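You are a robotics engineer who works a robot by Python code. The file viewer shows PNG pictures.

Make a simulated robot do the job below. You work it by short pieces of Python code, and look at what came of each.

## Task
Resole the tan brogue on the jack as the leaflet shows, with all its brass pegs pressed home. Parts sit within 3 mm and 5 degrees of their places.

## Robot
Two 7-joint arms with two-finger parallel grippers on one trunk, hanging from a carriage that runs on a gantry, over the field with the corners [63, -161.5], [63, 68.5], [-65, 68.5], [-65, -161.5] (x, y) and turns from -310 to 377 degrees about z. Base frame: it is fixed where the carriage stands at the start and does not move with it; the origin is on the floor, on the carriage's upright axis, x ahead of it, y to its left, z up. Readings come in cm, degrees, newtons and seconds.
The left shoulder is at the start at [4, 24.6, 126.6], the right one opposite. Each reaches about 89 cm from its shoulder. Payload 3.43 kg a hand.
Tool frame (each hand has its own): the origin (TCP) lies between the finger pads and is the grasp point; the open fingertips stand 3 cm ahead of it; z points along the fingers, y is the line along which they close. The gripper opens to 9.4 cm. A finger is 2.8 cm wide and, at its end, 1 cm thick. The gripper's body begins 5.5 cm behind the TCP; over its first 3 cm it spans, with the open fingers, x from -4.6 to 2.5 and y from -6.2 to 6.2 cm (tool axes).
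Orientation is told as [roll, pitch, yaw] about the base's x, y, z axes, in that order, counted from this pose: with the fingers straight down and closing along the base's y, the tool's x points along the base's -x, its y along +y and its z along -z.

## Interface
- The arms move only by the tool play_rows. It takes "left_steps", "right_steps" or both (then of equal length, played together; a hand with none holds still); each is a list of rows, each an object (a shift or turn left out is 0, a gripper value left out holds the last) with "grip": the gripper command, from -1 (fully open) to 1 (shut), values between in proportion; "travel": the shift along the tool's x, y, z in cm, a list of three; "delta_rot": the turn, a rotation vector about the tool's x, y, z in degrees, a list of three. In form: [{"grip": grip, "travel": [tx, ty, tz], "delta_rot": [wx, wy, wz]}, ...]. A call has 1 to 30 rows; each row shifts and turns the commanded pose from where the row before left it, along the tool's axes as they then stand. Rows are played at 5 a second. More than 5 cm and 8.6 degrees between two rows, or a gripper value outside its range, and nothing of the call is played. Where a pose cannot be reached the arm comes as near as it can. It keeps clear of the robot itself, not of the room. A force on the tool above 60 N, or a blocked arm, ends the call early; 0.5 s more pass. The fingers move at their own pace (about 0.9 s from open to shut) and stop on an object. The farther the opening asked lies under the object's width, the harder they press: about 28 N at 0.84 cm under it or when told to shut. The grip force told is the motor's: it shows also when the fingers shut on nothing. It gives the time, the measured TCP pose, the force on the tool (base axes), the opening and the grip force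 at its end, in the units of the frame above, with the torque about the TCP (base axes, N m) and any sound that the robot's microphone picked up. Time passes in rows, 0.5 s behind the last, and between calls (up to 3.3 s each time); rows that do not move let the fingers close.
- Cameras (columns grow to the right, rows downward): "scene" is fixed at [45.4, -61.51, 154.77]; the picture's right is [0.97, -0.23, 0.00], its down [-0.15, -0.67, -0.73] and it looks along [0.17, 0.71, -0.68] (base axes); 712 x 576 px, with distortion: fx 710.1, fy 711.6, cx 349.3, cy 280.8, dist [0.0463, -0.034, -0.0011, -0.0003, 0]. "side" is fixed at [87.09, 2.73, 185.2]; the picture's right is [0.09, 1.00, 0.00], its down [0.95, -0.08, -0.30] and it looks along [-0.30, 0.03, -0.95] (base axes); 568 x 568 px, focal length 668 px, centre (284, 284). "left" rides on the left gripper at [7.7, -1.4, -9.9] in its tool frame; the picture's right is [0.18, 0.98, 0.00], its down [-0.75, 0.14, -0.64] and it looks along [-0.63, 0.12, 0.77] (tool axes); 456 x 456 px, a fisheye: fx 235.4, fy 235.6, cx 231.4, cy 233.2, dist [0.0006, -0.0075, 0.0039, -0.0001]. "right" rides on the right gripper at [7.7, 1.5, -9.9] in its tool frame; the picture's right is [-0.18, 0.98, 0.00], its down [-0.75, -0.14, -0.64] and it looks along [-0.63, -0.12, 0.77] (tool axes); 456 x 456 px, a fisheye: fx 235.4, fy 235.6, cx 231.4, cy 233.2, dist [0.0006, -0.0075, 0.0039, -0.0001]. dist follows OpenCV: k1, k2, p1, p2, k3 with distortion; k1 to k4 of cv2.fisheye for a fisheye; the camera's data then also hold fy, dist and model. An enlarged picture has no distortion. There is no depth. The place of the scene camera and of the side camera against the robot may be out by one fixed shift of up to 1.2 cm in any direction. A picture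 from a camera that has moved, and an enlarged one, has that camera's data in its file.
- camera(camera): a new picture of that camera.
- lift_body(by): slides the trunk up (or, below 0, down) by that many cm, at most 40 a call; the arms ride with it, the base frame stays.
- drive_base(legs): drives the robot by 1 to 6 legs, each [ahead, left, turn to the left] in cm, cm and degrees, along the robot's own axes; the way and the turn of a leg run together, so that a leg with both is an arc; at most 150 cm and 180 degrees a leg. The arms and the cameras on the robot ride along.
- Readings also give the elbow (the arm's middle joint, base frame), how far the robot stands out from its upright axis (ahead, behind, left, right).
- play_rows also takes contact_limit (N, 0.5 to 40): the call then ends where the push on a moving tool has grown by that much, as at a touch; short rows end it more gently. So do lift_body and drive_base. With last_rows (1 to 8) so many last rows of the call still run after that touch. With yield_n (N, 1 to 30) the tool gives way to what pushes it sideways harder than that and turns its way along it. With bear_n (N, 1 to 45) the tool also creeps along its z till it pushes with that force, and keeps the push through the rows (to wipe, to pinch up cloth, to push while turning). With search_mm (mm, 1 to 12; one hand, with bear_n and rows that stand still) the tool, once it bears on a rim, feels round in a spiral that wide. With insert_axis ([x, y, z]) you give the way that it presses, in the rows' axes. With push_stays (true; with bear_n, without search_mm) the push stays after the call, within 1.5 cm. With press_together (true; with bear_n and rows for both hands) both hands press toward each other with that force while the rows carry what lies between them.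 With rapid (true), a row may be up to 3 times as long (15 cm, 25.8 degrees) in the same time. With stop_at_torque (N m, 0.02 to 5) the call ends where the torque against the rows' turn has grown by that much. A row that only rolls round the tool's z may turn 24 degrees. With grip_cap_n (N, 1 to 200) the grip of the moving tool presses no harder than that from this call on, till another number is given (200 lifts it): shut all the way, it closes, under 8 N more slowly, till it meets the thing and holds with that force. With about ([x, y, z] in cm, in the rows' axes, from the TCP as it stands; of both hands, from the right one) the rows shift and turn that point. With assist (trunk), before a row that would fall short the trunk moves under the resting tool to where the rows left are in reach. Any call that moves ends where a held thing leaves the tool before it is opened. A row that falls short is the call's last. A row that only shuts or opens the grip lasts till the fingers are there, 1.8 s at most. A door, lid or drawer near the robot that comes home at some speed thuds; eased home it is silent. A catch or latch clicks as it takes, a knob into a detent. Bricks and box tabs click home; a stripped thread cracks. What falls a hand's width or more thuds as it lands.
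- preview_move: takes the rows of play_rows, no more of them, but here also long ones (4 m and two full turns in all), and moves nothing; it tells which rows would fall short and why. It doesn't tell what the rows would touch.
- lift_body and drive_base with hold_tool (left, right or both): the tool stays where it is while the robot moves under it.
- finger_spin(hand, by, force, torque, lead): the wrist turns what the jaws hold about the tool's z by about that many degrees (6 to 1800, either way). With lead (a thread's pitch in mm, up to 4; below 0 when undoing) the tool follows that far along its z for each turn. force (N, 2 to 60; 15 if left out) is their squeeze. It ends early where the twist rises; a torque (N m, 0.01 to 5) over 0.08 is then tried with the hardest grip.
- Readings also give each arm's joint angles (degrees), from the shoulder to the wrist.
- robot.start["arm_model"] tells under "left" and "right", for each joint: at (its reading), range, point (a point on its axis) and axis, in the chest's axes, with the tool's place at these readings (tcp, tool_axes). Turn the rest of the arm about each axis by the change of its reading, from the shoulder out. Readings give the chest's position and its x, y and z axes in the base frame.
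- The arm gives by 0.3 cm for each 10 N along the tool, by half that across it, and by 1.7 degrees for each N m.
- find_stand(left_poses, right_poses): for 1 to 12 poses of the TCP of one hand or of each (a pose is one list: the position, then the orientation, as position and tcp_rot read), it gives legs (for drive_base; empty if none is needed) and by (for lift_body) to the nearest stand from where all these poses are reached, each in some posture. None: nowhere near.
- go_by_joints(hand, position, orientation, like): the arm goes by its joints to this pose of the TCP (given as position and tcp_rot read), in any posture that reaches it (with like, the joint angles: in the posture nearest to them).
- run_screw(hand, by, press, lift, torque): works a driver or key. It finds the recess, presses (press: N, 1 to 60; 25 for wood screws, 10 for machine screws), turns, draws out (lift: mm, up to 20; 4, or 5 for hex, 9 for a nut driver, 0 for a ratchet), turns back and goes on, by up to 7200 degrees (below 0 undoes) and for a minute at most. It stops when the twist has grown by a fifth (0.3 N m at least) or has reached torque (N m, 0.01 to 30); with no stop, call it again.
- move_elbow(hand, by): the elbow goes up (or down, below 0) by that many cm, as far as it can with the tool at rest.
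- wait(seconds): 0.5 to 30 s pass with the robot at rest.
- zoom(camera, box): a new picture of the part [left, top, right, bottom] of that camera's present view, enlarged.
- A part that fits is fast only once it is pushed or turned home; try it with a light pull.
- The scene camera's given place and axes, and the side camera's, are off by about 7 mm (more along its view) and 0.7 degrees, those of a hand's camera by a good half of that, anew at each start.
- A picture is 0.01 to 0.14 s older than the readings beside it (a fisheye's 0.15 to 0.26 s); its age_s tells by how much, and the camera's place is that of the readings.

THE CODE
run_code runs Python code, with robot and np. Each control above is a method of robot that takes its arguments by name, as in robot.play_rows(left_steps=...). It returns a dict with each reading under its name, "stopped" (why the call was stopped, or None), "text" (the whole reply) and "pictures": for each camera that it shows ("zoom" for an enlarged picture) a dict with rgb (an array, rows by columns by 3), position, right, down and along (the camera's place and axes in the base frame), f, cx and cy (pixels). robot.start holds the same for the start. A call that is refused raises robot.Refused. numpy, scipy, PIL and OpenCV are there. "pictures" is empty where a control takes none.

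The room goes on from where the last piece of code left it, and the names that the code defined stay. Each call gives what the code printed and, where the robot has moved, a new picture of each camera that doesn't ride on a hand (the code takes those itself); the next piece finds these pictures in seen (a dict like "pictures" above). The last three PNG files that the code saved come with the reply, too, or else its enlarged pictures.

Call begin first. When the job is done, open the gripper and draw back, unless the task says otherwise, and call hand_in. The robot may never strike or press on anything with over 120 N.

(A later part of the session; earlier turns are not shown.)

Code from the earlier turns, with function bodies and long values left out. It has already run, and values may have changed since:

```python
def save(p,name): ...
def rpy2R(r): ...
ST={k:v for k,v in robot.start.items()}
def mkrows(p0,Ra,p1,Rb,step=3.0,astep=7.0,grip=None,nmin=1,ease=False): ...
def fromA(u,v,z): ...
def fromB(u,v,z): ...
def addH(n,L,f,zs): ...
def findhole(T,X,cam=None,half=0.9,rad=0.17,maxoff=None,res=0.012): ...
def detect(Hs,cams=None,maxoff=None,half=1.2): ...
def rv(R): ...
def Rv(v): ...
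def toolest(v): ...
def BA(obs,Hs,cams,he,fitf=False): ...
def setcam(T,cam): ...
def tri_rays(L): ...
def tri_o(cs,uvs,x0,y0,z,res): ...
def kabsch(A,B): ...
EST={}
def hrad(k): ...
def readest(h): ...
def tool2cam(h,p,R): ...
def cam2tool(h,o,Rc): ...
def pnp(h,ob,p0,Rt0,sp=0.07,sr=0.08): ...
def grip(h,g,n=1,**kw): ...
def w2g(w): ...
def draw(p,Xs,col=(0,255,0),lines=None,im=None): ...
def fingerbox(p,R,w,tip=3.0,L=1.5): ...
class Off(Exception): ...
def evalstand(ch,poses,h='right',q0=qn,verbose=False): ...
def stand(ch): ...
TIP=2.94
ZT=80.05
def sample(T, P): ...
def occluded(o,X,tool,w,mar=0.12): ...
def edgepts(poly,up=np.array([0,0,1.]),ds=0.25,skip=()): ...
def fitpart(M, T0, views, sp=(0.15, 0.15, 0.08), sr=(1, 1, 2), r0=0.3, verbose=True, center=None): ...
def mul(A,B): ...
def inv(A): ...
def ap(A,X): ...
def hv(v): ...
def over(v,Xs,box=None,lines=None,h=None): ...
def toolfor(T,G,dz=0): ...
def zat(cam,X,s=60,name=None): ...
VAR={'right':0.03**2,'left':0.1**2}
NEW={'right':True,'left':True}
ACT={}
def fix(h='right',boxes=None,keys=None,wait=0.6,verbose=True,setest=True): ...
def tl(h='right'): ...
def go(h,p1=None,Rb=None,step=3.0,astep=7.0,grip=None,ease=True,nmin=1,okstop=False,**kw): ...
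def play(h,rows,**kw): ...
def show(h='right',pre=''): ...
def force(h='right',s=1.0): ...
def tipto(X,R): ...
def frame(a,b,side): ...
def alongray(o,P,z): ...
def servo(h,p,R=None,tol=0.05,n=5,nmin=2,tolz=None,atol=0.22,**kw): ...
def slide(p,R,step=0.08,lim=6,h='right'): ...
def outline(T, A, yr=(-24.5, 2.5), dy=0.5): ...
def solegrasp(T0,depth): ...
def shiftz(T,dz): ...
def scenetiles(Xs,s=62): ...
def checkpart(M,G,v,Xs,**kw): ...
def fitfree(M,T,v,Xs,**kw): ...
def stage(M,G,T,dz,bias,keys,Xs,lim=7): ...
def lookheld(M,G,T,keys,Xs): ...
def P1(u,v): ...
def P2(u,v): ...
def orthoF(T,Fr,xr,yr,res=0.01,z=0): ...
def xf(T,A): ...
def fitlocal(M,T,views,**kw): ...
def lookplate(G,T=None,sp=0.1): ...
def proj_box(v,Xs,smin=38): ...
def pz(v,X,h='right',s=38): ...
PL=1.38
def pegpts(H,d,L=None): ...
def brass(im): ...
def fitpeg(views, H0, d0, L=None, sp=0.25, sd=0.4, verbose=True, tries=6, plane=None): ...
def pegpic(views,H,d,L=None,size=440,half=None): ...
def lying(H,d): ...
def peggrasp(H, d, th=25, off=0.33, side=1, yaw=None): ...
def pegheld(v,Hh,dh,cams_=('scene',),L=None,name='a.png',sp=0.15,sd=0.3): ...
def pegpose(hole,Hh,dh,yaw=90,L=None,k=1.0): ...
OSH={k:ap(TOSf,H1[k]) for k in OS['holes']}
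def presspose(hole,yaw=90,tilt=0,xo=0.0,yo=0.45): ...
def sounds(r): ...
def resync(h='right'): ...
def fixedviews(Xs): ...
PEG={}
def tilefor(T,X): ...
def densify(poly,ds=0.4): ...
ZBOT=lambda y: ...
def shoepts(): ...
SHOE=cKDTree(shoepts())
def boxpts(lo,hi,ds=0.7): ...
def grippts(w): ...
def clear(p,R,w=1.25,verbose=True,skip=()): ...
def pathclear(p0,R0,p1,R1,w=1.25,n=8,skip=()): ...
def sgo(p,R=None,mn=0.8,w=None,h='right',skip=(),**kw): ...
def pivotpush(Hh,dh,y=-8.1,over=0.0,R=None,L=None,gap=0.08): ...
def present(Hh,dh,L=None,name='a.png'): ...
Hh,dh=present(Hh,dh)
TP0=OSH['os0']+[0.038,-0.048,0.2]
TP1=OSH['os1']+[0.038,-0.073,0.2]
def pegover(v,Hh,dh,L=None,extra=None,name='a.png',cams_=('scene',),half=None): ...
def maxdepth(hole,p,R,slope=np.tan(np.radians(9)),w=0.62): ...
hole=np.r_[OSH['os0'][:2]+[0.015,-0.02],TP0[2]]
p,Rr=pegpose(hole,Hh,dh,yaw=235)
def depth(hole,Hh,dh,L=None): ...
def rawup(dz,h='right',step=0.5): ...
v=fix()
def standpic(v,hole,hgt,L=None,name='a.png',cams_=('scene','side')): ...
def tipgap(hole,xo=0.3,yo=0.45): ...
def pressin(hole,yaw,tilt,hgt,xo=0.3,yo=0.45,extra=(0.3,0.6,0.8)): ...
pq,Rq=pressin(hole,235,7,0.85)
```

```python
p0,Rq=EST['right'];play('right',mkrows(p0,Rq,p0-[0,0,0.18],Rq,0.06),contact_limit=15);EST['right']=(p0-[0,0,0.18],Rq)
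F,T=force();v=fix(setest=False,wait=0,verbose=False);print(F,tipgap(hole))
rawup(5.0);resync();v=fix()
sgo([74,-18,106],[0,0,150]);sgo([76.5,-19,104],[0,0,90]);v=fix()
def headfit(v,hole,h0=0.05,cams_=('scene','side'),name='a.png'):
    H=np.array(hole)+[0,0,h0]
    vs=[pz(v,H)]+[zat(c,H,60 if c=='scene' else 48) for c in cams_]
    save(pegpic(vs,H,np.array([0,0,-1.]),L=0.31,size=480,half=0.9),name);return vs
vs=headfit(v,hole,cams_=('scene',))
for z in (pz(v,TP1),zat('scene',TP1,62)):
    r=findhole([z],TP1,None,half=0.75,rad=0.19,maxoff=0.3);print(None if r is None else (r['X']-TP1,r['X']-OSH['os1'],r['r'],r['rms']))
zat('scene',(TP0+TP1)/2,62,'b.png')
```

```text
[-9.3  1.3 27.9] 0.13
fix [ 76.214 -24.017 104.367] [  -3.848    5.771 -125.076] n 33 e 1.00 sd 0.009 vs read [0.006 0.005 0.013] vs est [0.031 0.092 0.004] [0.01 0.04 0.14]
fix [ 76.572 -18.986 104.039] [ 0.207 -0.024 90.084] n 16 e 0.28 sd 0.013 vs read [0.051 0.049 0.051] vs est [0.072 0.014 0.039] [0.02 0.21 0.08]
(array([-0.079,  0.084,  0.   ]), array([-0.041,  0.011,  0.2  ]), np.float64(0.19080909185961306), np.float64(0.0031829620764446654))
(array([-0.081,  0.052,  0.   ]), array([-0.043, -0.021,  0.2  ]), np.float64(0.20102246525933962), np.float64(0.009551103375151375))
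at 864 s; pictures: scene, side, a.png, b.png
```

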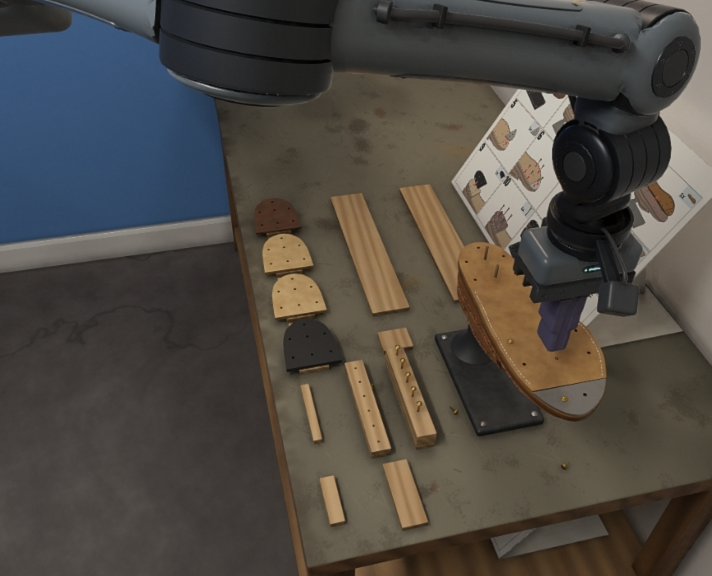

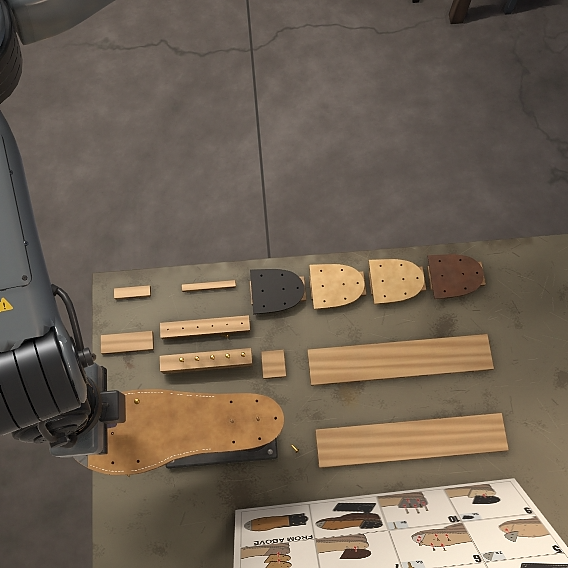

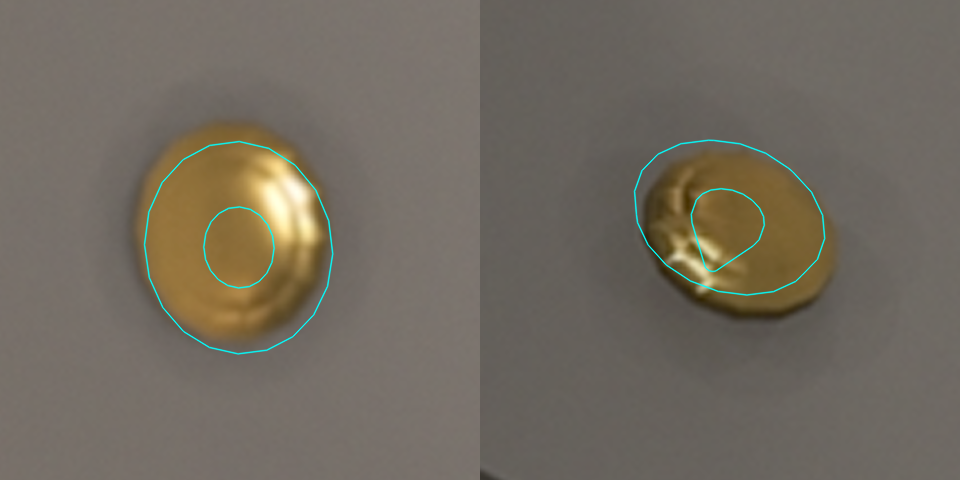

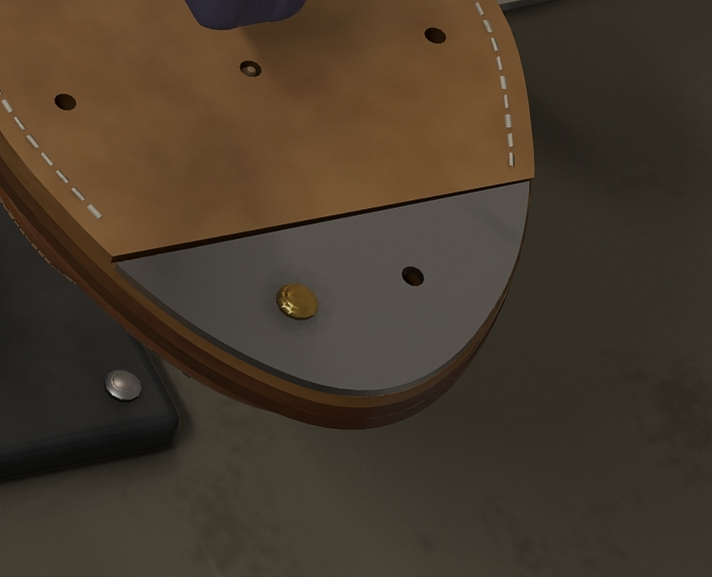

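```python
PEG.pop('P3');TP1=np.r_[OSH['os1'][:2]+[-0.02,0],TP1[2]]
def ggrasp(H,lean,th,side=1,off=0.33):
    # lean: azimuth toward which the hand leans; low corner is 'off' from the head toward that side
    u=np.array([np.cos(np.radians(lean)),np.sin(np.radians(lean)),0]);yaw=lean+180 if side==1 else lean
    R=rpy2R([0,-th*side,yaw]);C=np.array([H[0],H[1],ZT])+off*u
    return C-R@[1.4*side,0,TIP],R
for k in ('P4','P5','P6'):
    H,d=PEG[k];az=np.degrees(np.arctan2(d[1],d[0]));print(k,'tip az',round(az),'head az',round((az+360)%360-180))
    for lean in range(-180,180,15):
        best=(-9,)
        for side in(1,-1):
            for th in (12,16,20,25,30,35):
                pg,Rg=ggrasp(H,lean,th,side)
                c=clear(pg,Rg,1.6,verbose=False)
                if c>0.55: c=min(c,clear(pg-Rg[:,2]*3,Rg,1.6,verbose=False))
                if c>best[0]+0.05: best=(round(c,2),side,th)
        if best[0]>0.45: print('   lean',lean,'rel head',round((lean-az)%360-180),best)
```

```text
P4 tip az 109 head az -71
P5 tip az 30 head az -150
P6 tip az -141 head az 39
   lean 0 rel head -39 (np.float64(0.56), -1, 25)
   lean 75 rel head 36 (np.float64(0.94), 1, 35)
   lean 90 rel head 51 (np.float64(1.24), 1, 35)
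   lean 105 rel head 66 (np.float64(0.92), 1, 35)
   lean 120 rel head 81 (np.float64(0.77), 1, 35)
at 864 s; pictures: none, as the robot has not moved
```

```python
for k,lean,ths in (('P4',180,(22,28,35,42)),('P4',165,(28,35,42)),('P4',-150,(28,35,42)),('P5',0,(25,35,42,50)),('P5',30,(35,42,50)),('P5',-45,(35,42,50)),('P5',-120,(42,50,60)),('P6',60,(25,30,35)),('P6',75,(25,30,35))):
    for th in ths:
        print(k,lean,th,end='');pg,Rg=ggrasp(PEG[k][0],lean,th,1);clear(pg,Rg,1.6)
P=SHOE.data;print(P.shape)
for y in (-26,-24,-22,-20,-18,-15,-12,-9,-6,-3,0,2,3):
    m=np.abs(P[:,1]-y)<0.5
    if m.any(): print(y,'x',P[m,0].min().round(1),P[m,0].max().round(1),'z',P[m,2].min().round(1),P[m,2].max().round(1))
save(zat('scene',[78,-12,88],150),'a.png')
```

```text
P4 180 22   [('finger-jack', -0.16), ('body-shoe', 0.1), ('finger-shoe', 0.93), ('wrist-shoe', 0.95)]
P4 180 28   [('finger-jack', 0.04), ('body-shoe', 0.08), ('finger-shoe', 1.41), ('finger-lpegs', 2.23)]
P4 180 35   [('finger-jack', 0.26), ('body-shoe', 1.19), ('finger-lpegs', 1.49), ('finger-blk2', 1.77)]
P4 180 42   [('finger-jack', 0.5), ('finger-lpegs', 0.76), ('finger-blk2', 1.24), ('body-lpegs', 1.64)]
P4 165 28   [('finger-jack', -0.13), ('body-shoe', 0.2), ('finger-shoe', 1.08), ('finger-blk2', 1.79)]
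P4 165 35   [('finger-jack', 0.05), ('finger-lpegs', 1.17), ('body-shoe', 1.26), ('finger-blk2', 1.34)]
P4 165 42   [('finger-jack', 0.22), ('finger-lpegs', 0.45), ('finger-blk2', 0.85), ('body-lpegs', 1.39)]
P4 -150 28   [('finger-jack', -0.26), ('body-shoe', 0.13), ('finger-shoe', 0.7), ('wrist-shoe', 1.35)]
P4 -150 35   [('finger-jack', -0.15), ('body-shoe', 0.22), ('finger-lpegs', 0.91), ('finger-blk2', 1.06)]
P4 -150 42   [('finger-jack', -0.01), ('finger-lpegs', 0.31), ('finger-blk2', 0.67), ('body-shoe', 1.09)]
P5 0 25   [('body-shoe', 0.07), ('wrist-shoe', 0.19), ('finger-shoe', 1.44), ('finger-jack', 3.9)]
P5 0 35   [('body-shoe', 0.15), ('wrist-shoe', 2.04), ('finger-shoe', 2.18), ('finger-jack', 3.9)]
P5 0 42   [('body-shoe', 0.45), ('cam-table', 2.15), ('finger-shoe', 3.11), ('wrist-shoe', 3.71)]
P5 0 50   [('cam-table', 0.06), ('body-shoe', 1.64), ('finger-jack', 3.93), ('finger-shoe', 4.09)]
P5 30 35   [('body-shoe', 0.04), ('wrist-shoe', 0.45), ('finger-shoe', 1.24), ('finger-jack', 3.42)]
P5 30 42   [('wrist-leaflet', -0.49), ('body-shoe', 0.08), ('finger-shoe', 1.46), ('wrist-shoe', 1.9)]
P5 30 50   [('wrist-leaflet', -4.44), ('cam-table', 0.06), ('body-shoe', 0.15), ('finger-shoe', 2.24)]
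P5 -45 35   [('body-shoe', 0.14), ('wrist-shoe', 1.91), ('finger-jack', 3.61), ('finger-shoe', 3.66)]
P5 -45 42   [('body-shoe', 1.36), ('wrist-shoe', 3.44), ('finger-jack', 3.81), ('finger-shoe', 4.59)]
P5 -45 50   [('body-shoe', 2.6), ('finger-jack', 4.07), ('body-table', 4.58), ('cam-table', 5.01)]
P5 -120 42   [('body-shoe', 0.1), ('wrist-shoe', 0.19), ('finger-shoe', 3.75), ('finger-jack', 3.91)]
P5 -120 50   [('body-shoe', 0.99), ('wrist-shoe', 1.52), ('finger-jack', 4.21), ('body-table', 4.58)]
P5 -120 60   [('body-shoe', 2.7), ('body-table', 3.27), ('wrist-shoe', 3.86), ('finger-jack', 4.63)]
P6 60 25   [('cam-leaflet', -0.08), ('finger-jack', 0.3), ('finger-r_ms', 1.15), ('body-shoe', 1.41)]
P6 60 30   [('cam-leaflet', -0.91), ('finger-jack', 0.53), ('finger-r_ms', 1.02), ('finger-shoe', 2.04)]
P6 60 35   [('cam-leaflet', -1.72), ('finger-jack', 0.77), ('finger-r_ms', 0.88), ('body-leaflet', 1.89)]
P6 75 25   [('finger-jack', 0.49), ('body-shoe', 1.05), ('finger-r_ms', 1.53), ('finger-shoe', 1.69)]
P6 75 30   [('finger-jack', 0.7), ('finger-r_ms', 1.38), ('cam-leaflet', 1.76), ('finger-shoe', 1.79)]
P6 75 35   [('finger-jack', 0.94), ('cam-leaflet', 1.03), ('finger-r_ms', 1.24), ('finger-shoe', 1.93)]
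(4012, 3)
-24 x 74.7 81.0 z 92.2 97.4
-22 x 73.6 82.1 z 91.6 97.7
-20 x 72.9 82.8 z 90.8 98.0
-18 x 72.7 83.1 z 89.9 98.1
-15 x 72.6 83.0 z 88.4 98.1
-12 x 72.8 82.0 z 86.9 97.7
-9 x 73.3 81.4 z 86.0 97.0
-6 x 73.7 81.3 z 86.0 96.3
-3 x 73.8 81.2 z 81.0 96.0
0 x 74.1 80.8 z 81.0 96.0
2 x 75.2 79.9 z 81.0 96.0
3 x 76.3 78.8 z 86.0 96.0
at 864 s; pictures: a.png
```

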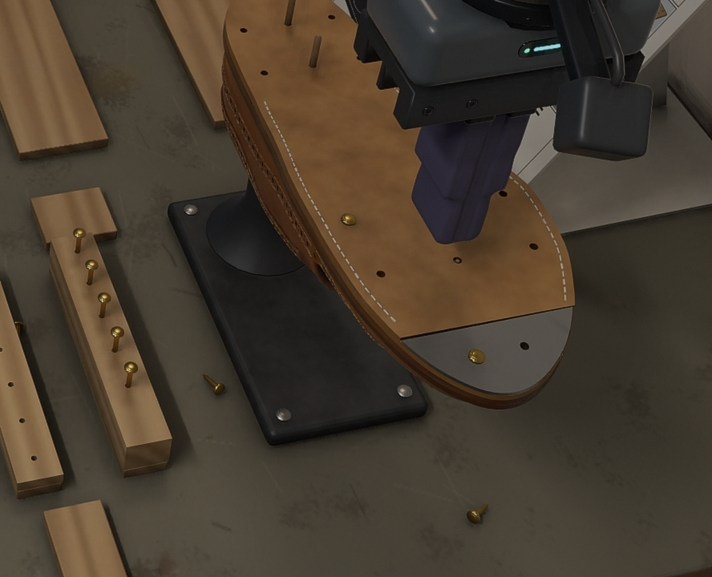

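```python
H,d=PEG['P6'];vs=[zat('scene',H+d*0.7,50),zat('side',H+d*0.7,45)]
H2,d2=fitpeg(vs[1:],H,d,plane=lying);save(pegpic(vs,H2,d2),'a.png')
tip=H+d*PL
for lean in (65,70,75,80,90):
    u=np.array([np.cos(np.radians(lean)),np.sin(np.radians(lean)),0]);Hn=tip+1.35*u
    for th in (26,30):
        pg,Rg=ggrasp(Hn,lean,th,1,off=0.25);print(lean,th,end='');clear(pg,Rg,2.6)
        if th==30:
            print('   up3',end='');clear(pg-Rg[:,2]*3,Rg,2.6);print('   vert3',end='');clear(pg+[0,1,3],Rg,2.6)
            evalstand(ST['chest position'],[(pg,Rg)],q0=[90,50,-110,80,-60,0,-120],verbose=True)
```

```text
peg H [81.123  4.812 80.396] d [-0.763 -0.612 -0.205] tip [80.069  3.967 80.113] score 0.36 moved [-0.005 -0.004 -0.012]
65 26   [('finger-jack', 0.45), ('finger-r_ms', 0.89), ('cam-leaflet', 1.0), ('body-shoe', 1.52)]
65 30   [('cam-leaflet', 0.36), ('finger-jack', 0.62), ('finger-r_ms', 0.79), ('finger-shoe', 2.17)]
   up3   [('cam-leaflet', 1.14), ('finger-r_ms', 1.87), ('finger-shoe', 3.01), ('finger-jack', 3.55)]
   vert3   [('cam-leaflet', 1.89), ('finger-r_ms', 2.31), ('finger-shoe', 2.36), ('body-shoe', 3.14)]
   [80.86   5.648 83.296] [   0.  -30. -115.] [  74.  -13. -147.   25.  -60.   52. -101.] 22.02 -22
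70 26   [('finger-jack', 0.58), ('finger-r_ms', 0.98), ('body-shoe', 1.47), ('cam-leaflet', 1.95)]
70 30   [('finger-jack', 0.74), ('finger-r_ms', 0.88), ('cam-leaflet', 1.34), ('finger-shoe', 2.11)]
   up3   [('finger-r_ms', 1.87), ('cam-leaflet', 2.23), ('finger-shoe', 2.92), ('body-shoe', 3.66)]
   vert3   [('finger-shoe', 2.26), ('finger-r_ms', 2.33), ('cam-leaflet', 2.87), ('body-shoe', 3.1)]
   [80.71   5.71  83.296] [   0.  -30. -110.] [  71.  -12. -147.   23.  -64.   44. -109.] 17.13 -17
75 26   [('finger-jack', 0.73), ('finger-r_ms', 1.17), ('body-shoe', 1.38), ('finger-shoe', 1.91)]
75 30   [('finger-jack', 0.89), ('finger-r_ms', 1.06), ('finger-shoe', 1.99), ('body-shoe', 2.08)]
   up3   [('finger-r_ms', 1.88), ('finger-shoe', 2.81), ('cam-leaflet', 3.37), ('body-shoe', 3.57)]
   vert3   [('finger-shoe', 2.15), ('finger-r_ms', 2.37), ('body-shoe', 3.03), ('finger-jack', 3.87)]
   [80.555  5.759 83.296] [   0.  -30. -105.] [  69.  -11. -147.   20.  -68.   34. -118.] 9.91 -10
80 26   [('finger-jack', 0.9), ('body-shoe', 1.21), ('finger-r_ms', 1.33), ('finger-shoe', 1.79)]
80 30   [('finger-jack', 1.05), ('finger-r_ms', 1.21), ('finger-shoe', 1.87), ('body-shoe', 1.91)]
   up3   [('finger-r_ms', 1.91), ('finger-shoe', 2.64), ('body-shoe', 3.39), ('finger-jack', 3.91)]
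   vert3   [('finger-shoe', 1.99), ('finger-r_ms', 2.44), ('body-shoe', 2.87), ('finger-jack', 3.96)]
   [80.397  5.794 83.296] [   0.  -30. -100.] [  67.   -9. -144.   19.  -73.   17. -129.] 0.0 3
90 26   [('body-shoe', 0.89), ('finger-jack', 1.28), ('finger-shoe', 1.5), ('finger-r_ms', 1.64)]
90 30   [('finger-jack', 1.41), ('finger-r_ms', 1.52), ('finger-shoe', 1.57), ('body-shoe', 1.57)]
   up3   [('finger-r_ms', 2.01), ('finger-shoe', 2.28), ('body-shoe', 3.0), ('finger-jack', 4.17)]
   vert3   [('finger-shoe', 1.65), ('body-shoe', 2.52), ('finger-r_ms', 2.58), ('finger-jack', 4.17)]
   [80.075  5.822 83.296] [  0. -30. -90.] [  71.    2. -124.   36.  -74.   -8. -136.] 0.0 10
at 864 s; pictures: a.png
```

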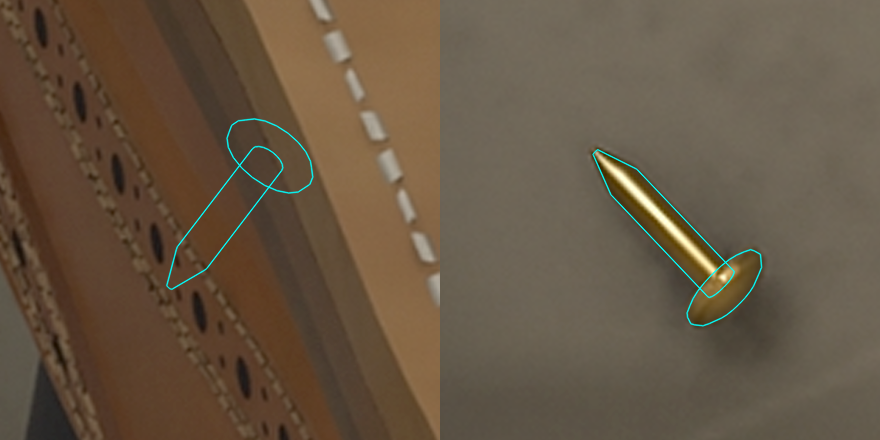

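```python
lean=72;th=28
u=np.array([np.cos(np.radians(lean)),np.sin(np.radians(lean)),0]);Hn=tip+1.35*u
pg,Rg=ggrasp(Hn,lean,th,1,off=0.25);clear(pg,Rg,2.6)
res=[]
for x in (26,30,34,38):
    for y in (30,38,46,54):
        for z in (126,131,136):
            m=evalstand([x,y,z],[(pg,Rg),(pg+[0,3,8],Rg)],q0=[90,40,-110,80,-60,0,-120]);res.append((m.min(),x,y,z))
res.sort(reverse=True);print(res[:14])
print([l for l in ST['text'].split('\n')][:14])
```

```text
[('finger-jack', 0.71), ('finger-r_ms', 0.99), ('body-shoe', 1.79), ('finger-shoe', 2.02)]
[(np.float64(10.0), 38, 54, 136), (np.float64(10.0), 38, 38, 136), (np.float64(10.0), 38, 30, 136), (np.float64(10.0), 38, 30, 131), (np.float64(10.0), 38, 30, 126), (np.float64(10.0), 34, 54, 136), (np.float64(10.0), 30, 54, 136), (np.float64(10.0), 26, 54, 136), (np.float64(9.0), 38, 46, 136), (np.float64(9.0), 38, 38, 131), (np.float64(9.0), 34, 46, 136), (np.float64(9.0), 34, 38, 136), (np.float64(9.0), 34, 38, 131), (np.float64(9.0), 34, 30, 136)]
['time_s: 864.5', 'left_position: [65.77, 63.03, 130.15]', 'left_tcp_rot: [-0.1, 0.1, 1.3]', 'left_wrist_force: [0.6, 0.1, 0.2]', 'left_mean force: [0.31, 0.09, -0.01]', 'left_torque: [-0.03, 0.03, 0.0]', 'left_grip_width: 9.41', 'left_grasp_force: 0.0', 'left_joint angles: [154.7, 46.3, -137.8, 113.6, -79.9, 38.4, 142.5]', 'left_elbow: [40.16, 78.55, 157.22]', 'right_position: [76.46, -19.04, 104.01]', 'right_tcp_rot: [0.4, 0.0, 90.0]', 'right_wrist_force: [-0.2, 0.1, 0.4]', 'right_mean force: [-0.31, -0.04, -0.28]']
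at 864 s; pictures: none, as the robot has not moved
```

```python
print('\n'.join(ST['text'].split('\n')[14:]))
for ch in ([26,54,136],[30,54,136],[34,46,136],[34,38,136],[30,60,136]):
    print(ch);evalstand(ch,[(pg,Rg),(pg+[0,3,8],Rg),[70,15,100,0,0,180],[66,14,104,0,0,90]],q0=[90,40,-110,80,-60,0,-100],verbose=True)
```

```text
right_torque: [-0.02, 0.01, 0.0]
right_grip_width: 0.0
right_grasp_force: 20.9
right_joint angles: [101.3, 60.1, -118.0, 76.5, -73.9, 9.7, 17.6]
right_elbow: [48.86, -21.94, 138.17]
trunk travel left (down, up): [-67.0, 11.1]
robot x, y, heading: [24.41, 30.17, 1.3]
stands out: [55.7, 9.4, 56.0, 60.8]
chest position: [24.59, 30.24, 135.65]
chest axes: [[0.9997, 0.0224, 0.0], [-0.0224, 0.9997, 0.0], [0.0, 0.0, 1.0]]
[26, 54, 136]
   [80.614  5.623 83.303] [   0.  -28. -108.] [  67.   16. -137.   19.  -64.   15. -142.] 0.0 10
   [80.614  8.623 91.303] [   0.  -28. -108.] [  83.   27. -128.   50.  -74.    0. -134.] 0.0 10
   [ 70  15 100] [  0.   0. 180.] [  99.   63. -119.  104.  -68.   -1.  -51.] 0.0 16
   [ 66  14 104] [ 0.  0. 90.] [ 107.   71. -121.  114.  -74.   -1.   41.] 0.0 10
[30, 54, 136]
   [80.614  5.623 83.303] [   0.  -28. -108.] [  71.   30. -122.   46.  -67.   -6. -138.] 0.0 17
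   [80.614  8.623 91.303] [   0.  -28. -108.] [  86.   34. -128.   66.  -74.   -4. -127.] 0.0 10
   [ 70  15 100] [  0.   0. 180.] [  99.   69. -118.  112.  -70.   -4.  -49.] 0.0 14
   [ 66  14 104] [ 0.  0. 90.] [ 105.   77. -118.  121.  -77.   -4.   43.] 0.0 7
[34, 46, 136]
   [80.614  5.623 83.303] [   0.  -28. -108.] [  75.   30. -124.   66.  -71.  -10. -120.] 0.0 13
   [80.614  8.623 91.303] [   0.  -28. -108.] [  89.   30. -132.   81.  -75.   -4. -109.] 0.0 9
   [ 70  15 100] [  0.   0. 180.] [  99.   63. -121.  124.  -69.   -9.  -31.] 0.0 15
   [ 66  14 104] [ 0.  0. 90.] [ 108.   70. -123.  134.  -74.   -7.   62.] 0.0 10
[34, 38, 136]
   [80.614  5.623 83.303] [   0.  -28. -108.] [  76.   21. -128.   67.  -72.   -6. -110.] 0.0 12
   [80.614  8.623 91.303] [   0.  -28. -108.] [  90.   19. -134.   81.  -75.    2. -100.] 0.0 9
   [ 70  15 100] [  0.   0. 180.] [ 100.   48. -122.  125.  -66.   -8.  -16.] 0.0 18
   [ 66  14 104] [ 0.  0. 90.] [ 108.   52. -124.  137.  -69.   -6.   80.] 0.0 7
[30, 60, 136]
   [80.614  5.623 83.303] [   0.  -28. -108.] [  70.   32. -123.   37.  -64.   -2. -146.] 0.0 20
   [80.614  8.623 91.303] [   0.  -28. -108.] [  84.   39. -126.   60.  -72.   -6. -136.] 0.0 12
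   [ 70  15 100] [  0.   0. 180.] [  97.   75. -116.  106.  -71.   -3.  -60.] 0.0 10
   [ 66  14 104] [ 0.  0. 90.] [ 100.   84. -110.  114.  -80.   -3.   30.] 0.0 1
at 864 s; pictures: none, as the robot has not moved
```

```python
sgo([66,-10,107],[0,0,150])
stand([30.5,50,135.7]);VAR['right']=0.1**2;NEW['right']=True
show();print(ST['right_joint angles'])
grip('right',w2g(2.6))
v=fix()
sgo([74,14,100],[0,-10,215]);v=fix();print(ST['right_joint angles'])
sgo(pg+[0,3,8],Rg);v=fix();print(ST['right_joint angles'])
save(v['F'],'a.png')
```

```text
chest [29.93, 49.43, 136.3] [30.01, 49.14, 1.2]
 r [71.15, 8.85, 107.08] [0.1, -0.2, 149.6] F [0.3, 0.0, 0.2] T [-0.01, -0.02, -0.02] w 0.0 gf 21.1
[108.2, 72.5, -116.5, 112.6, -79.8, 1.5, -19.5]
fix [ 71.137   8.893 107.083] [  0.178  -0.053 149.664] n 22 e 0.47 sd 0.011 vs read [-0.061  0.044 -0.028] vs est [ 0.003  0.028 -0.015] [-0.05 -0.07  0.06]
fix [73.908 14.072 99.948] [  -0.019   -9.853 -145.089] n 32 e 0.82 sd 0.012 vs read [-0.114  0.026  0.003] vs est [-0.092  0.072 -0.052] [ 0.1  -0.11 -0.09]
[99.3, 52.2, -122.1, 100.5, -74.3, 3.5, -77.2]
fix [80.672  8.54  91.258] [   0.116  -28.037 -108.221] n 16 e 0.35 sd 0.025 vs read [-0.053 -0.029  0.007] vs est [ 0.058 -0.084 -0.045] [-0.07 -0.09 -0.17]
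[90.1, 28.5, -138.1, 70.7, -69.3, 2.5, -116.1]
at 879 s; pictures: scene, side, a.png
```

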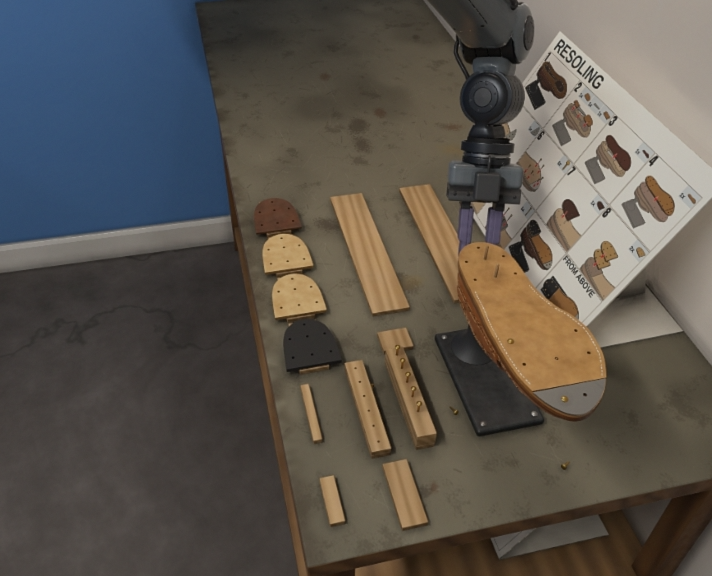

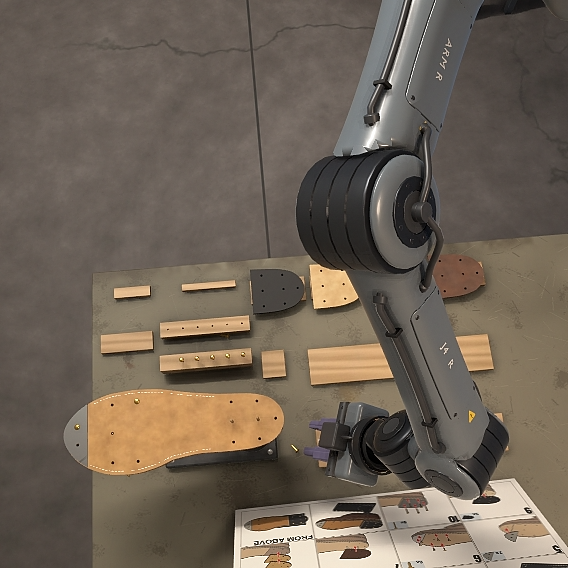

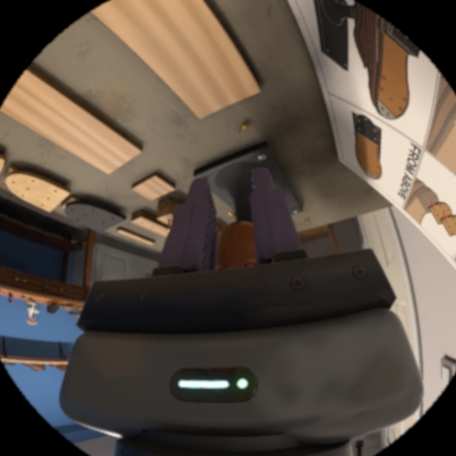

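```python
sgo(pg+[0,1,3],Rg,step=0.5,contact_limit=4);v=fix()
sgo(pg+[0,0,1.0],Rg,step=0.4,contact_limit=4,mn=0.5);v=fix()
v=servo('right',pg+[0,0,1.0],Rg,tol=0.08,nmin=1,n=3,tolz=0.1,atol=0.5);show();print(ST['right_joint angles'])
vs=[pz(v,H+d*0.7),zat('side',H+d*0.7,45)]
H2,d2=fitpeg(vs,H,d,plane=lying);save(pegpic(vs,H2,d2,half=2.5,size=600),'a.png')
```

```text
fix [80.709  6.683 86.387] [  -0.021  -28.016 -107.675] n 1 e 0.00 sd 0.0 vs read [0. 0. 0.] vs est [0.096 0.06  0.084] [-0.01  0.02  0.32]
fix [80.644  5.659 84.294] [   0.033  -27.992 -108.258] n 0 e 0.00 sd 0.0 vs read [0. 0. 0.] vs est [ 0.03   0.036 -0.01 ] [-0.   -0.03 -0.24]
servo 1 at [80.644  5.659 84.297] [   0.03  -27.99 -108.26] err [ 0.03   0.036 -0.006] [-0.   -0.03 -0.24] cmd err [ 0.009  0.015 -0.001] n 0
 r [80.59, 5.61, 84.3] [0.1, -28.0, -108.2] F [0.3, 0.2, 0.1] T [0.04, -0.01, -0.02] w 2.59 gf 0.0
[74.5, 29.4, -124.5, 53.5, -69.3, -5.9, -128.8]
peg H [81.12   4.79  80.365] d [-0.773 -0.605 -0.188] tip [80.053  3.955 80.105] score 0.14 moved [-0.008 -0.026 -0.043]
at 888 s; pictures: scene, side, a.png
```

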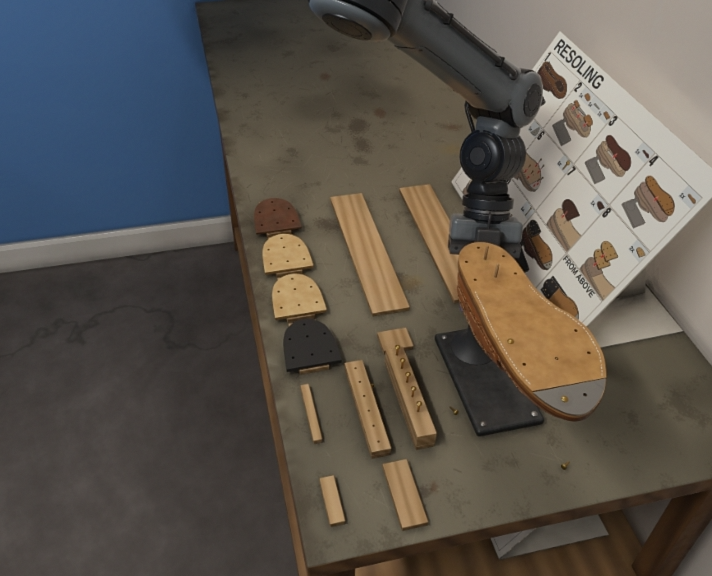

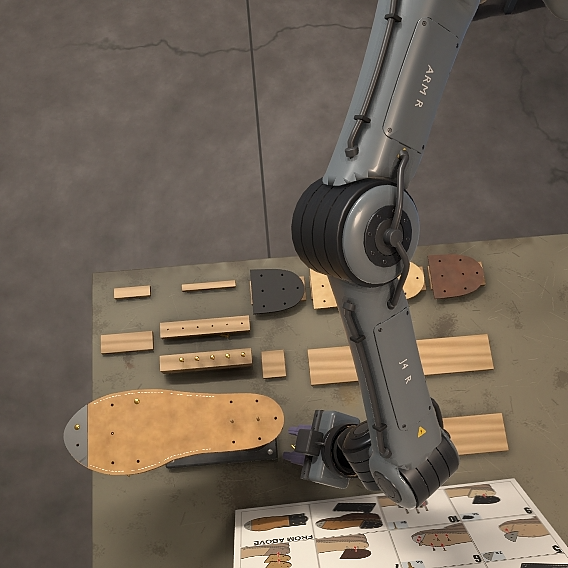

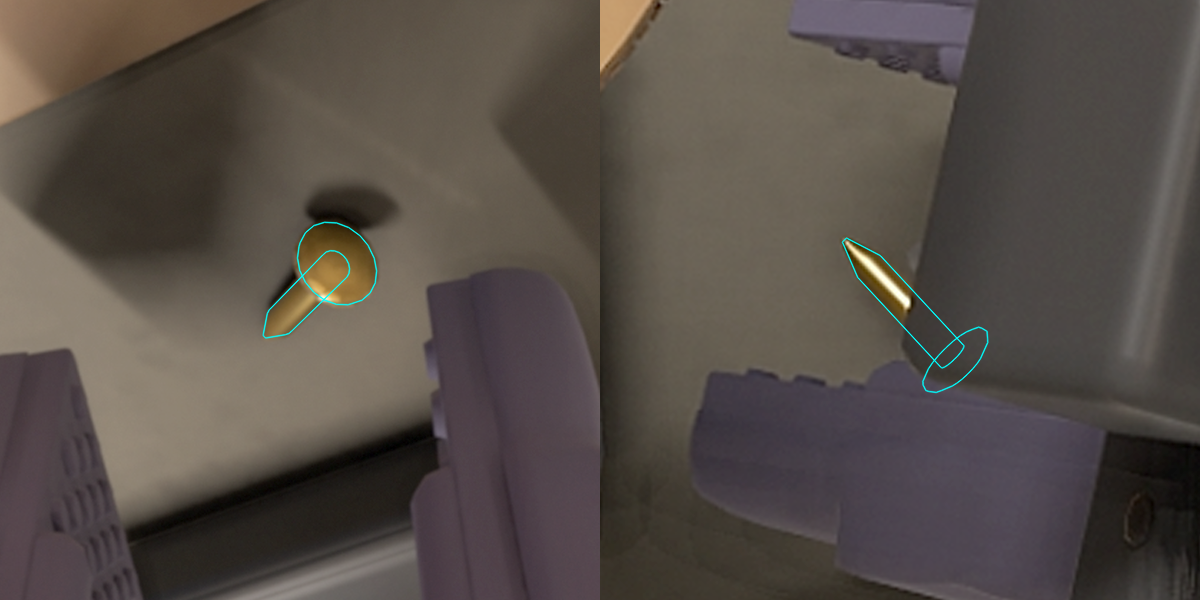

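```python
r,F=slide(pg+[0,0,-0.35],EST['right'][1],step=0.06,lim=2.5)
v=fix(setest=False,wait=0);print('corner z',ap(tl(),[1.4,0,TIP]))
rows=[{'grip':float(w2g(w))} for w in (2.25,2.25,1.9,1.9,1.55,1.55,1.2,1.2,1.2)]
play('right',rows);show()
v=fix(setest=False)
vs=[pz(v,Hn-0.5*u),zat('side',Hn-0.5*u,45)]
H2,d2=fitpeg(vs[:1],(Hn+H)/2*[1,1,0]+[0,0,80.39],(d-u)/2,plane=lying,sp=0.4);save(pegpic(vs,H2,d2,half=2.0,size=600),'a.png')
print('in tool',ap(inv(tl()),H2),tl()[0].T@d2)
```

```text
STOPPED stopped in row 21 (right hand): the force on the tool changed by as much as was asked; the comm
slide: z left 0.36 F [-1.6 -0.5 -0.8] T [-0.03  0.01 -0.03]
fix [80.723  5.762 83.308] [   0.036  -28.05  -108.223] n 0 e 0.00 sd 0.0 vs read [0. 0. 0.] vs est [ 0.107  0.135 -0.008] [-0.06  0.02  0.04]
corner z [80.678  5.622 80.055]
 r [80.5, 5.62, 83.33] [0.1, -28.0, -108.2] F [-1.0, 0.2, -0.2] T [0.01, -0.02, 0.03] w 1.19 gf 0.0
fix [80.631  5.68  83.339] [   0.061  -28.004 -108.23 ] n 0 e 0.00 sd 0.0 vs read [0. 0. 0.] vs est [0.016 0.053 0.024] [-0.02 -0.02  0.04]
peg H [80.501  4.98  80.406] d [-0.381 -0.904 -0.195] tip [79.975  3.732 80.138] score 0.42 moved [-0.309 -0.053  0.016]
in tool [0.754 0.092 2.922] [-0.772 -0.08   0.631]
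at 896 s; pictures: scene, side, a.png
```

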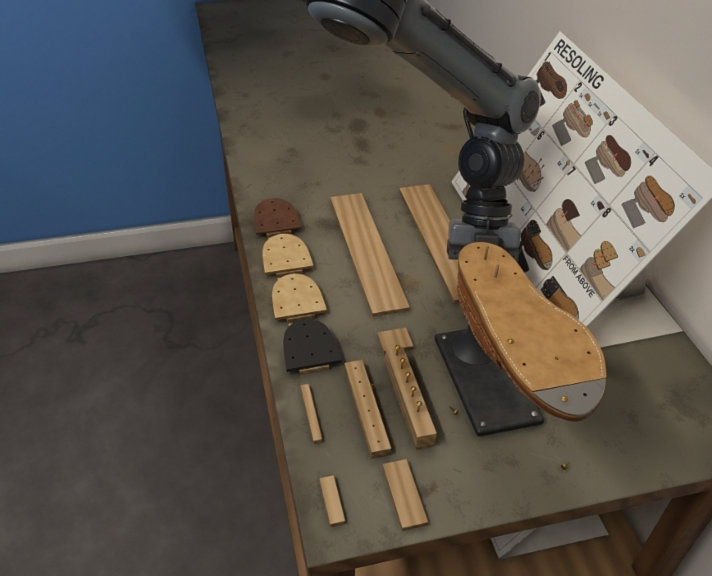

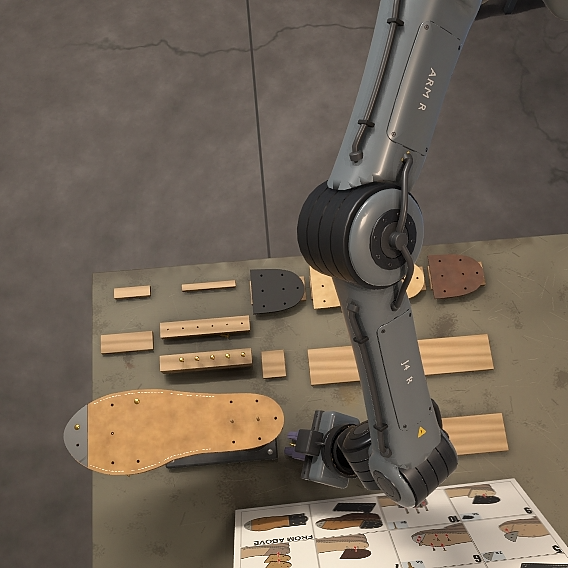

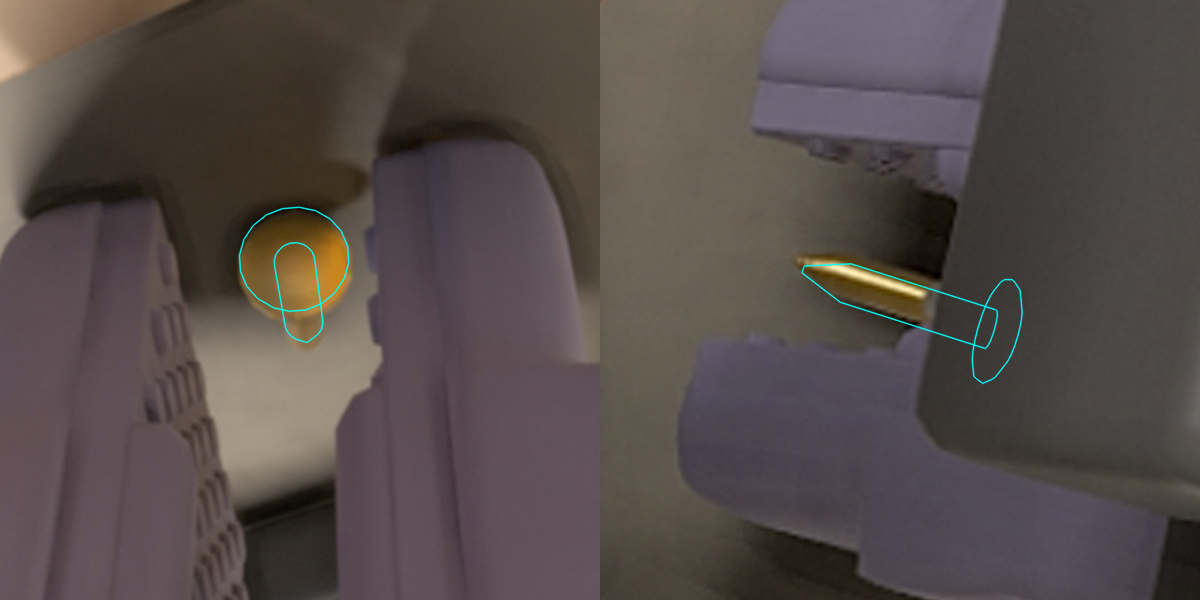

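```python
Rc=EST['right'][1];p0=EST['right'][0]
go('right',p0+[0,0,0.2],step=0.1);go('right',p0+[0,0,0.2]-0.32*u+Rc@[0,0.04,0],step=0.1)
r,F=slide(EST['right'][0]-[0,0,0.5],Rc,step=0.05,lim=2.5)
v=fix(setest=False);vs=[pz(v,H2),zat('side',H2,45)]
H2,d2=fitpeg(vs[:1],H2,d2,plane=lying,sp=0.2,verbose=False);print('in tool',ap(inv(tl()),H2),tl()[0].T@d2,'corner',ap(tl(),[1.4,0,TIP]))
hz=ap(inv(tl()),H2)
if hz[2]<2.84:
    grip('right',1,grip_cap_n=10);grip('right',1,n=4);show()
    go('right',EST['right'][0]+[0,0,1.0],step=0.25);show()
    sgo(pg+[0,1,3],mn=0.3,step=0.7);v=fix()
    Hh,dh=pegheld(v,hz*[1,0,1],tl()[0].T@d2,cams_=('side',))
```

```text
STOPPED stopped in row 9 (right hand): the force on the tool changed by as much as was asked; the comma
slide: z left 0.37 F [-0.3 -0.3  0.4] T [-0.02  0.    0.  ]
fix [80.588  5.392 83.347] [   0.023  -27.962 -108.168] n 0 e 0.00 sd 0.0 vs read [0. 0. 0.] vs est [ 0.033  0.082 -0.035] [ 0.03 -0.    0.09]
in tool [1.041 0.022 2.783] [-0.77  -0.072  0.634] corner [80.545  5.257 80.094]
 r [80.51, 5.34, 83.37] [0.1, -28.0, -108.2] F [-0.1, 0.2, 0.6] T [0.01, -0.01, 0.01] w 0.57 gf 11.6
 r [80.64, 5.32, 84.31] [0.1, -28.0, -108.2] F [0.0, -0.2, 0.1] T [-0.04, 0.03, -0.03] w 0.57 gf 11.7
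fix [80.692  6.654 86.149] [   0.005  -27.976 -108.149] n 0 e 0.00 sd 0.0 vs read [0. 0. 0.] vs est [ 0.078  0.031 -0.154] [0.02 0.02 0.1 ]
in hand: head [ 0.89  -0.003  2.798] dir [-0.783 -0.163  0.6  ] pivot -52.6 side -9.4 tip world [79.892  4.949 83.037]
at 909 s; pictures: scene, side, a.png
```

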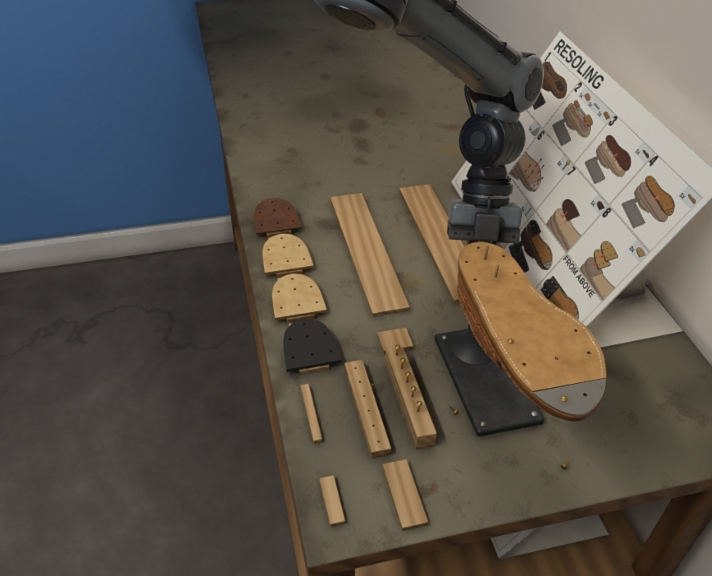

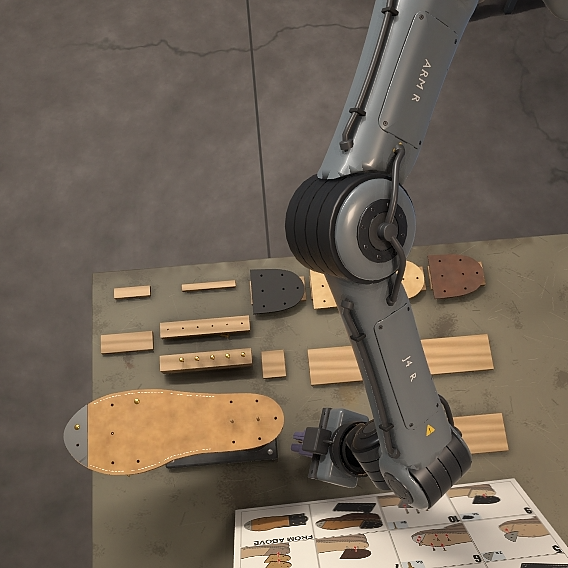

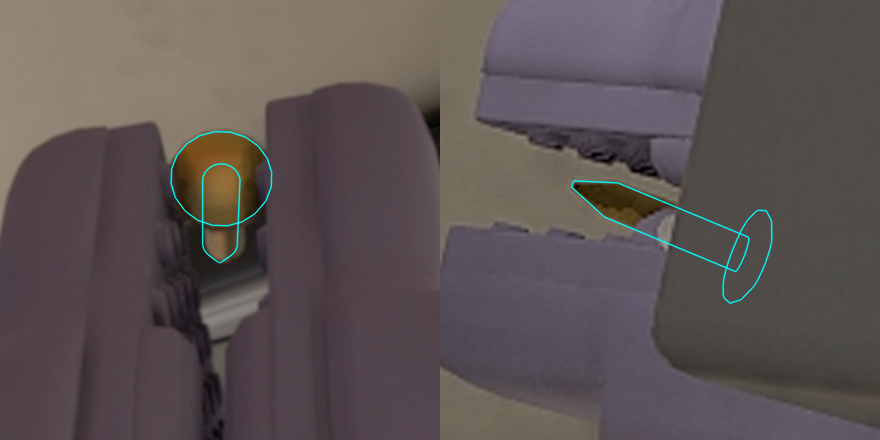

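```python
PEG.pop('P6')
sgo(pg+[0,3,8],step=1.5);sgo([72,16,99],[0,-10,215],step=2);sgo([69,22,99],[0,0,150],step=2)
stand([24.6,30,135.8]);VAR['right']=0.1**2;NEW['right']=True;show()
sgo([60,-3,97],[0,0,60],step=2)
Hh,dh=present(Hh,dh);show()
```

```text
chest [24.98, 30.41, 136.0] [25.26, 30.33, 1.2]
 r [64.12, 2.89, 98.8] [0.3, -0.1, 150.2] F [-0.7, -0.3, -0.6] T [0.02, -0.01, 0.02] w 0.57 gf 12.2
in hand: head [0.938 0.002 2.714] dir [-0.782 -0.054  0.621] pivot -51.5 side -3.1 tip world [60.323 -9.04  92.741]
 r [60.22, -6.95, 95.77] [-31.8, 8.4, 12.6] F [-1.3, -0.7, -0.2] T [0.01, 0.02, 0.0] w 0.56 gf 10.8
at 928 s; pictures: scene, side, a.png
```

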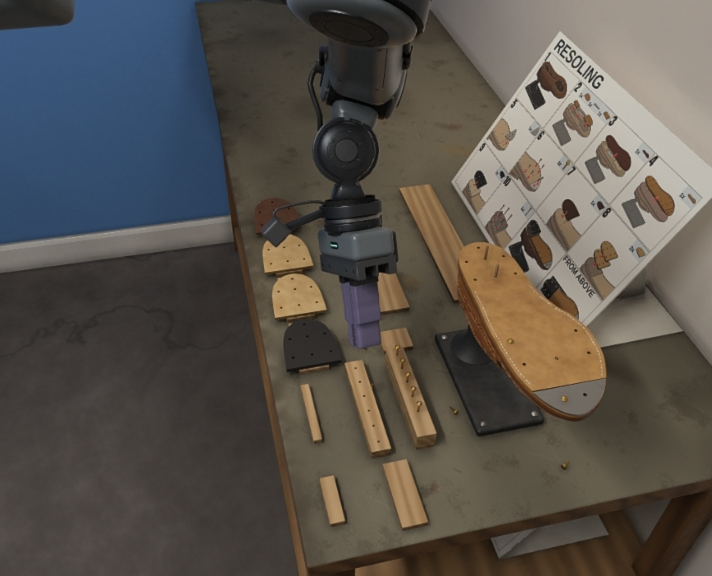

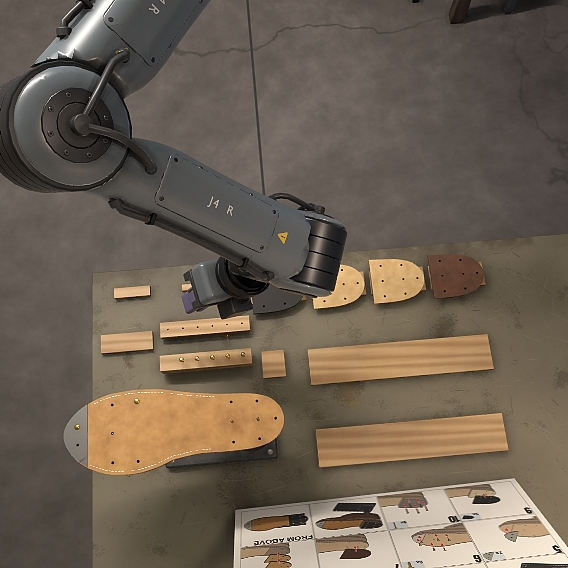

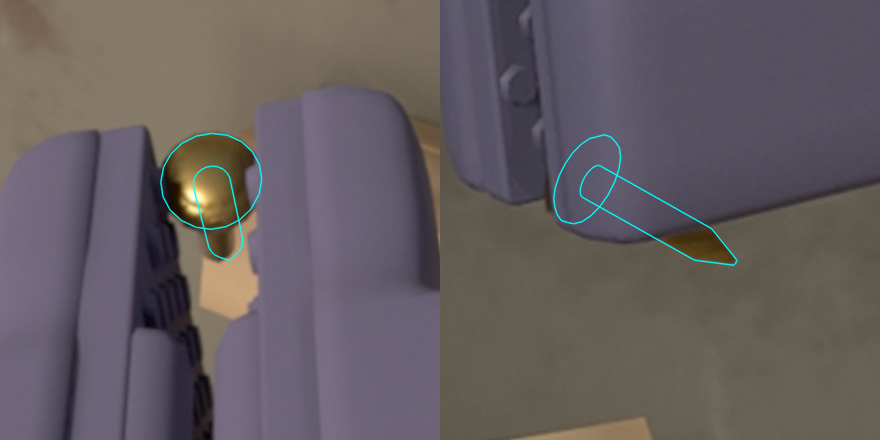

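```python
sgo([57,-8.1,89],[0,0,0])
v=pivotpush(Hh,dh,over=0.12)
go('right',EST['right'][0]+[-1.8,0,1],step=0.5);v=fix(verbose=False)
Hh,dh=present(Hh+[0.08,0,-0.04],np.array([-0.03,0,1.]));show()
```

```text
servo 3 at [59.041 -8.012 84.592] [ 0.01 -0.08  0.05] err [-0.078  0.088 -0.018] [ 0.01 -0.08  0.05] cmd err [-0.022  0.019 -0.003] n 15
(array([-1.4,  0.5, -0.3]), array([ 0.01,  0.07, -0.03]))
head to wall 0.012848217446261856
 r [60.55, -8.18, 84.98] [0.0, 0.1, 0.0] F [-1.4, 0.5, -0.3] T [0.01, 0.07, -0.03] w 0.61 gf 11.8
in hand: head [1.056 0.005 2.68 ] dir [ 0.033 -0.004  0.999] pivot 1.9 side -0.2 tip world [58.982 -9.321 92.477]
 r [60.04, -6.8, 95.72] [-32.0, 8.3, 12.7] F [0.4, -0.2, 1.0] T [-0.01, -0.01, 0.04] w 0.61 gf 10.7
at 950 s; pictures: scene, side, a.png
```

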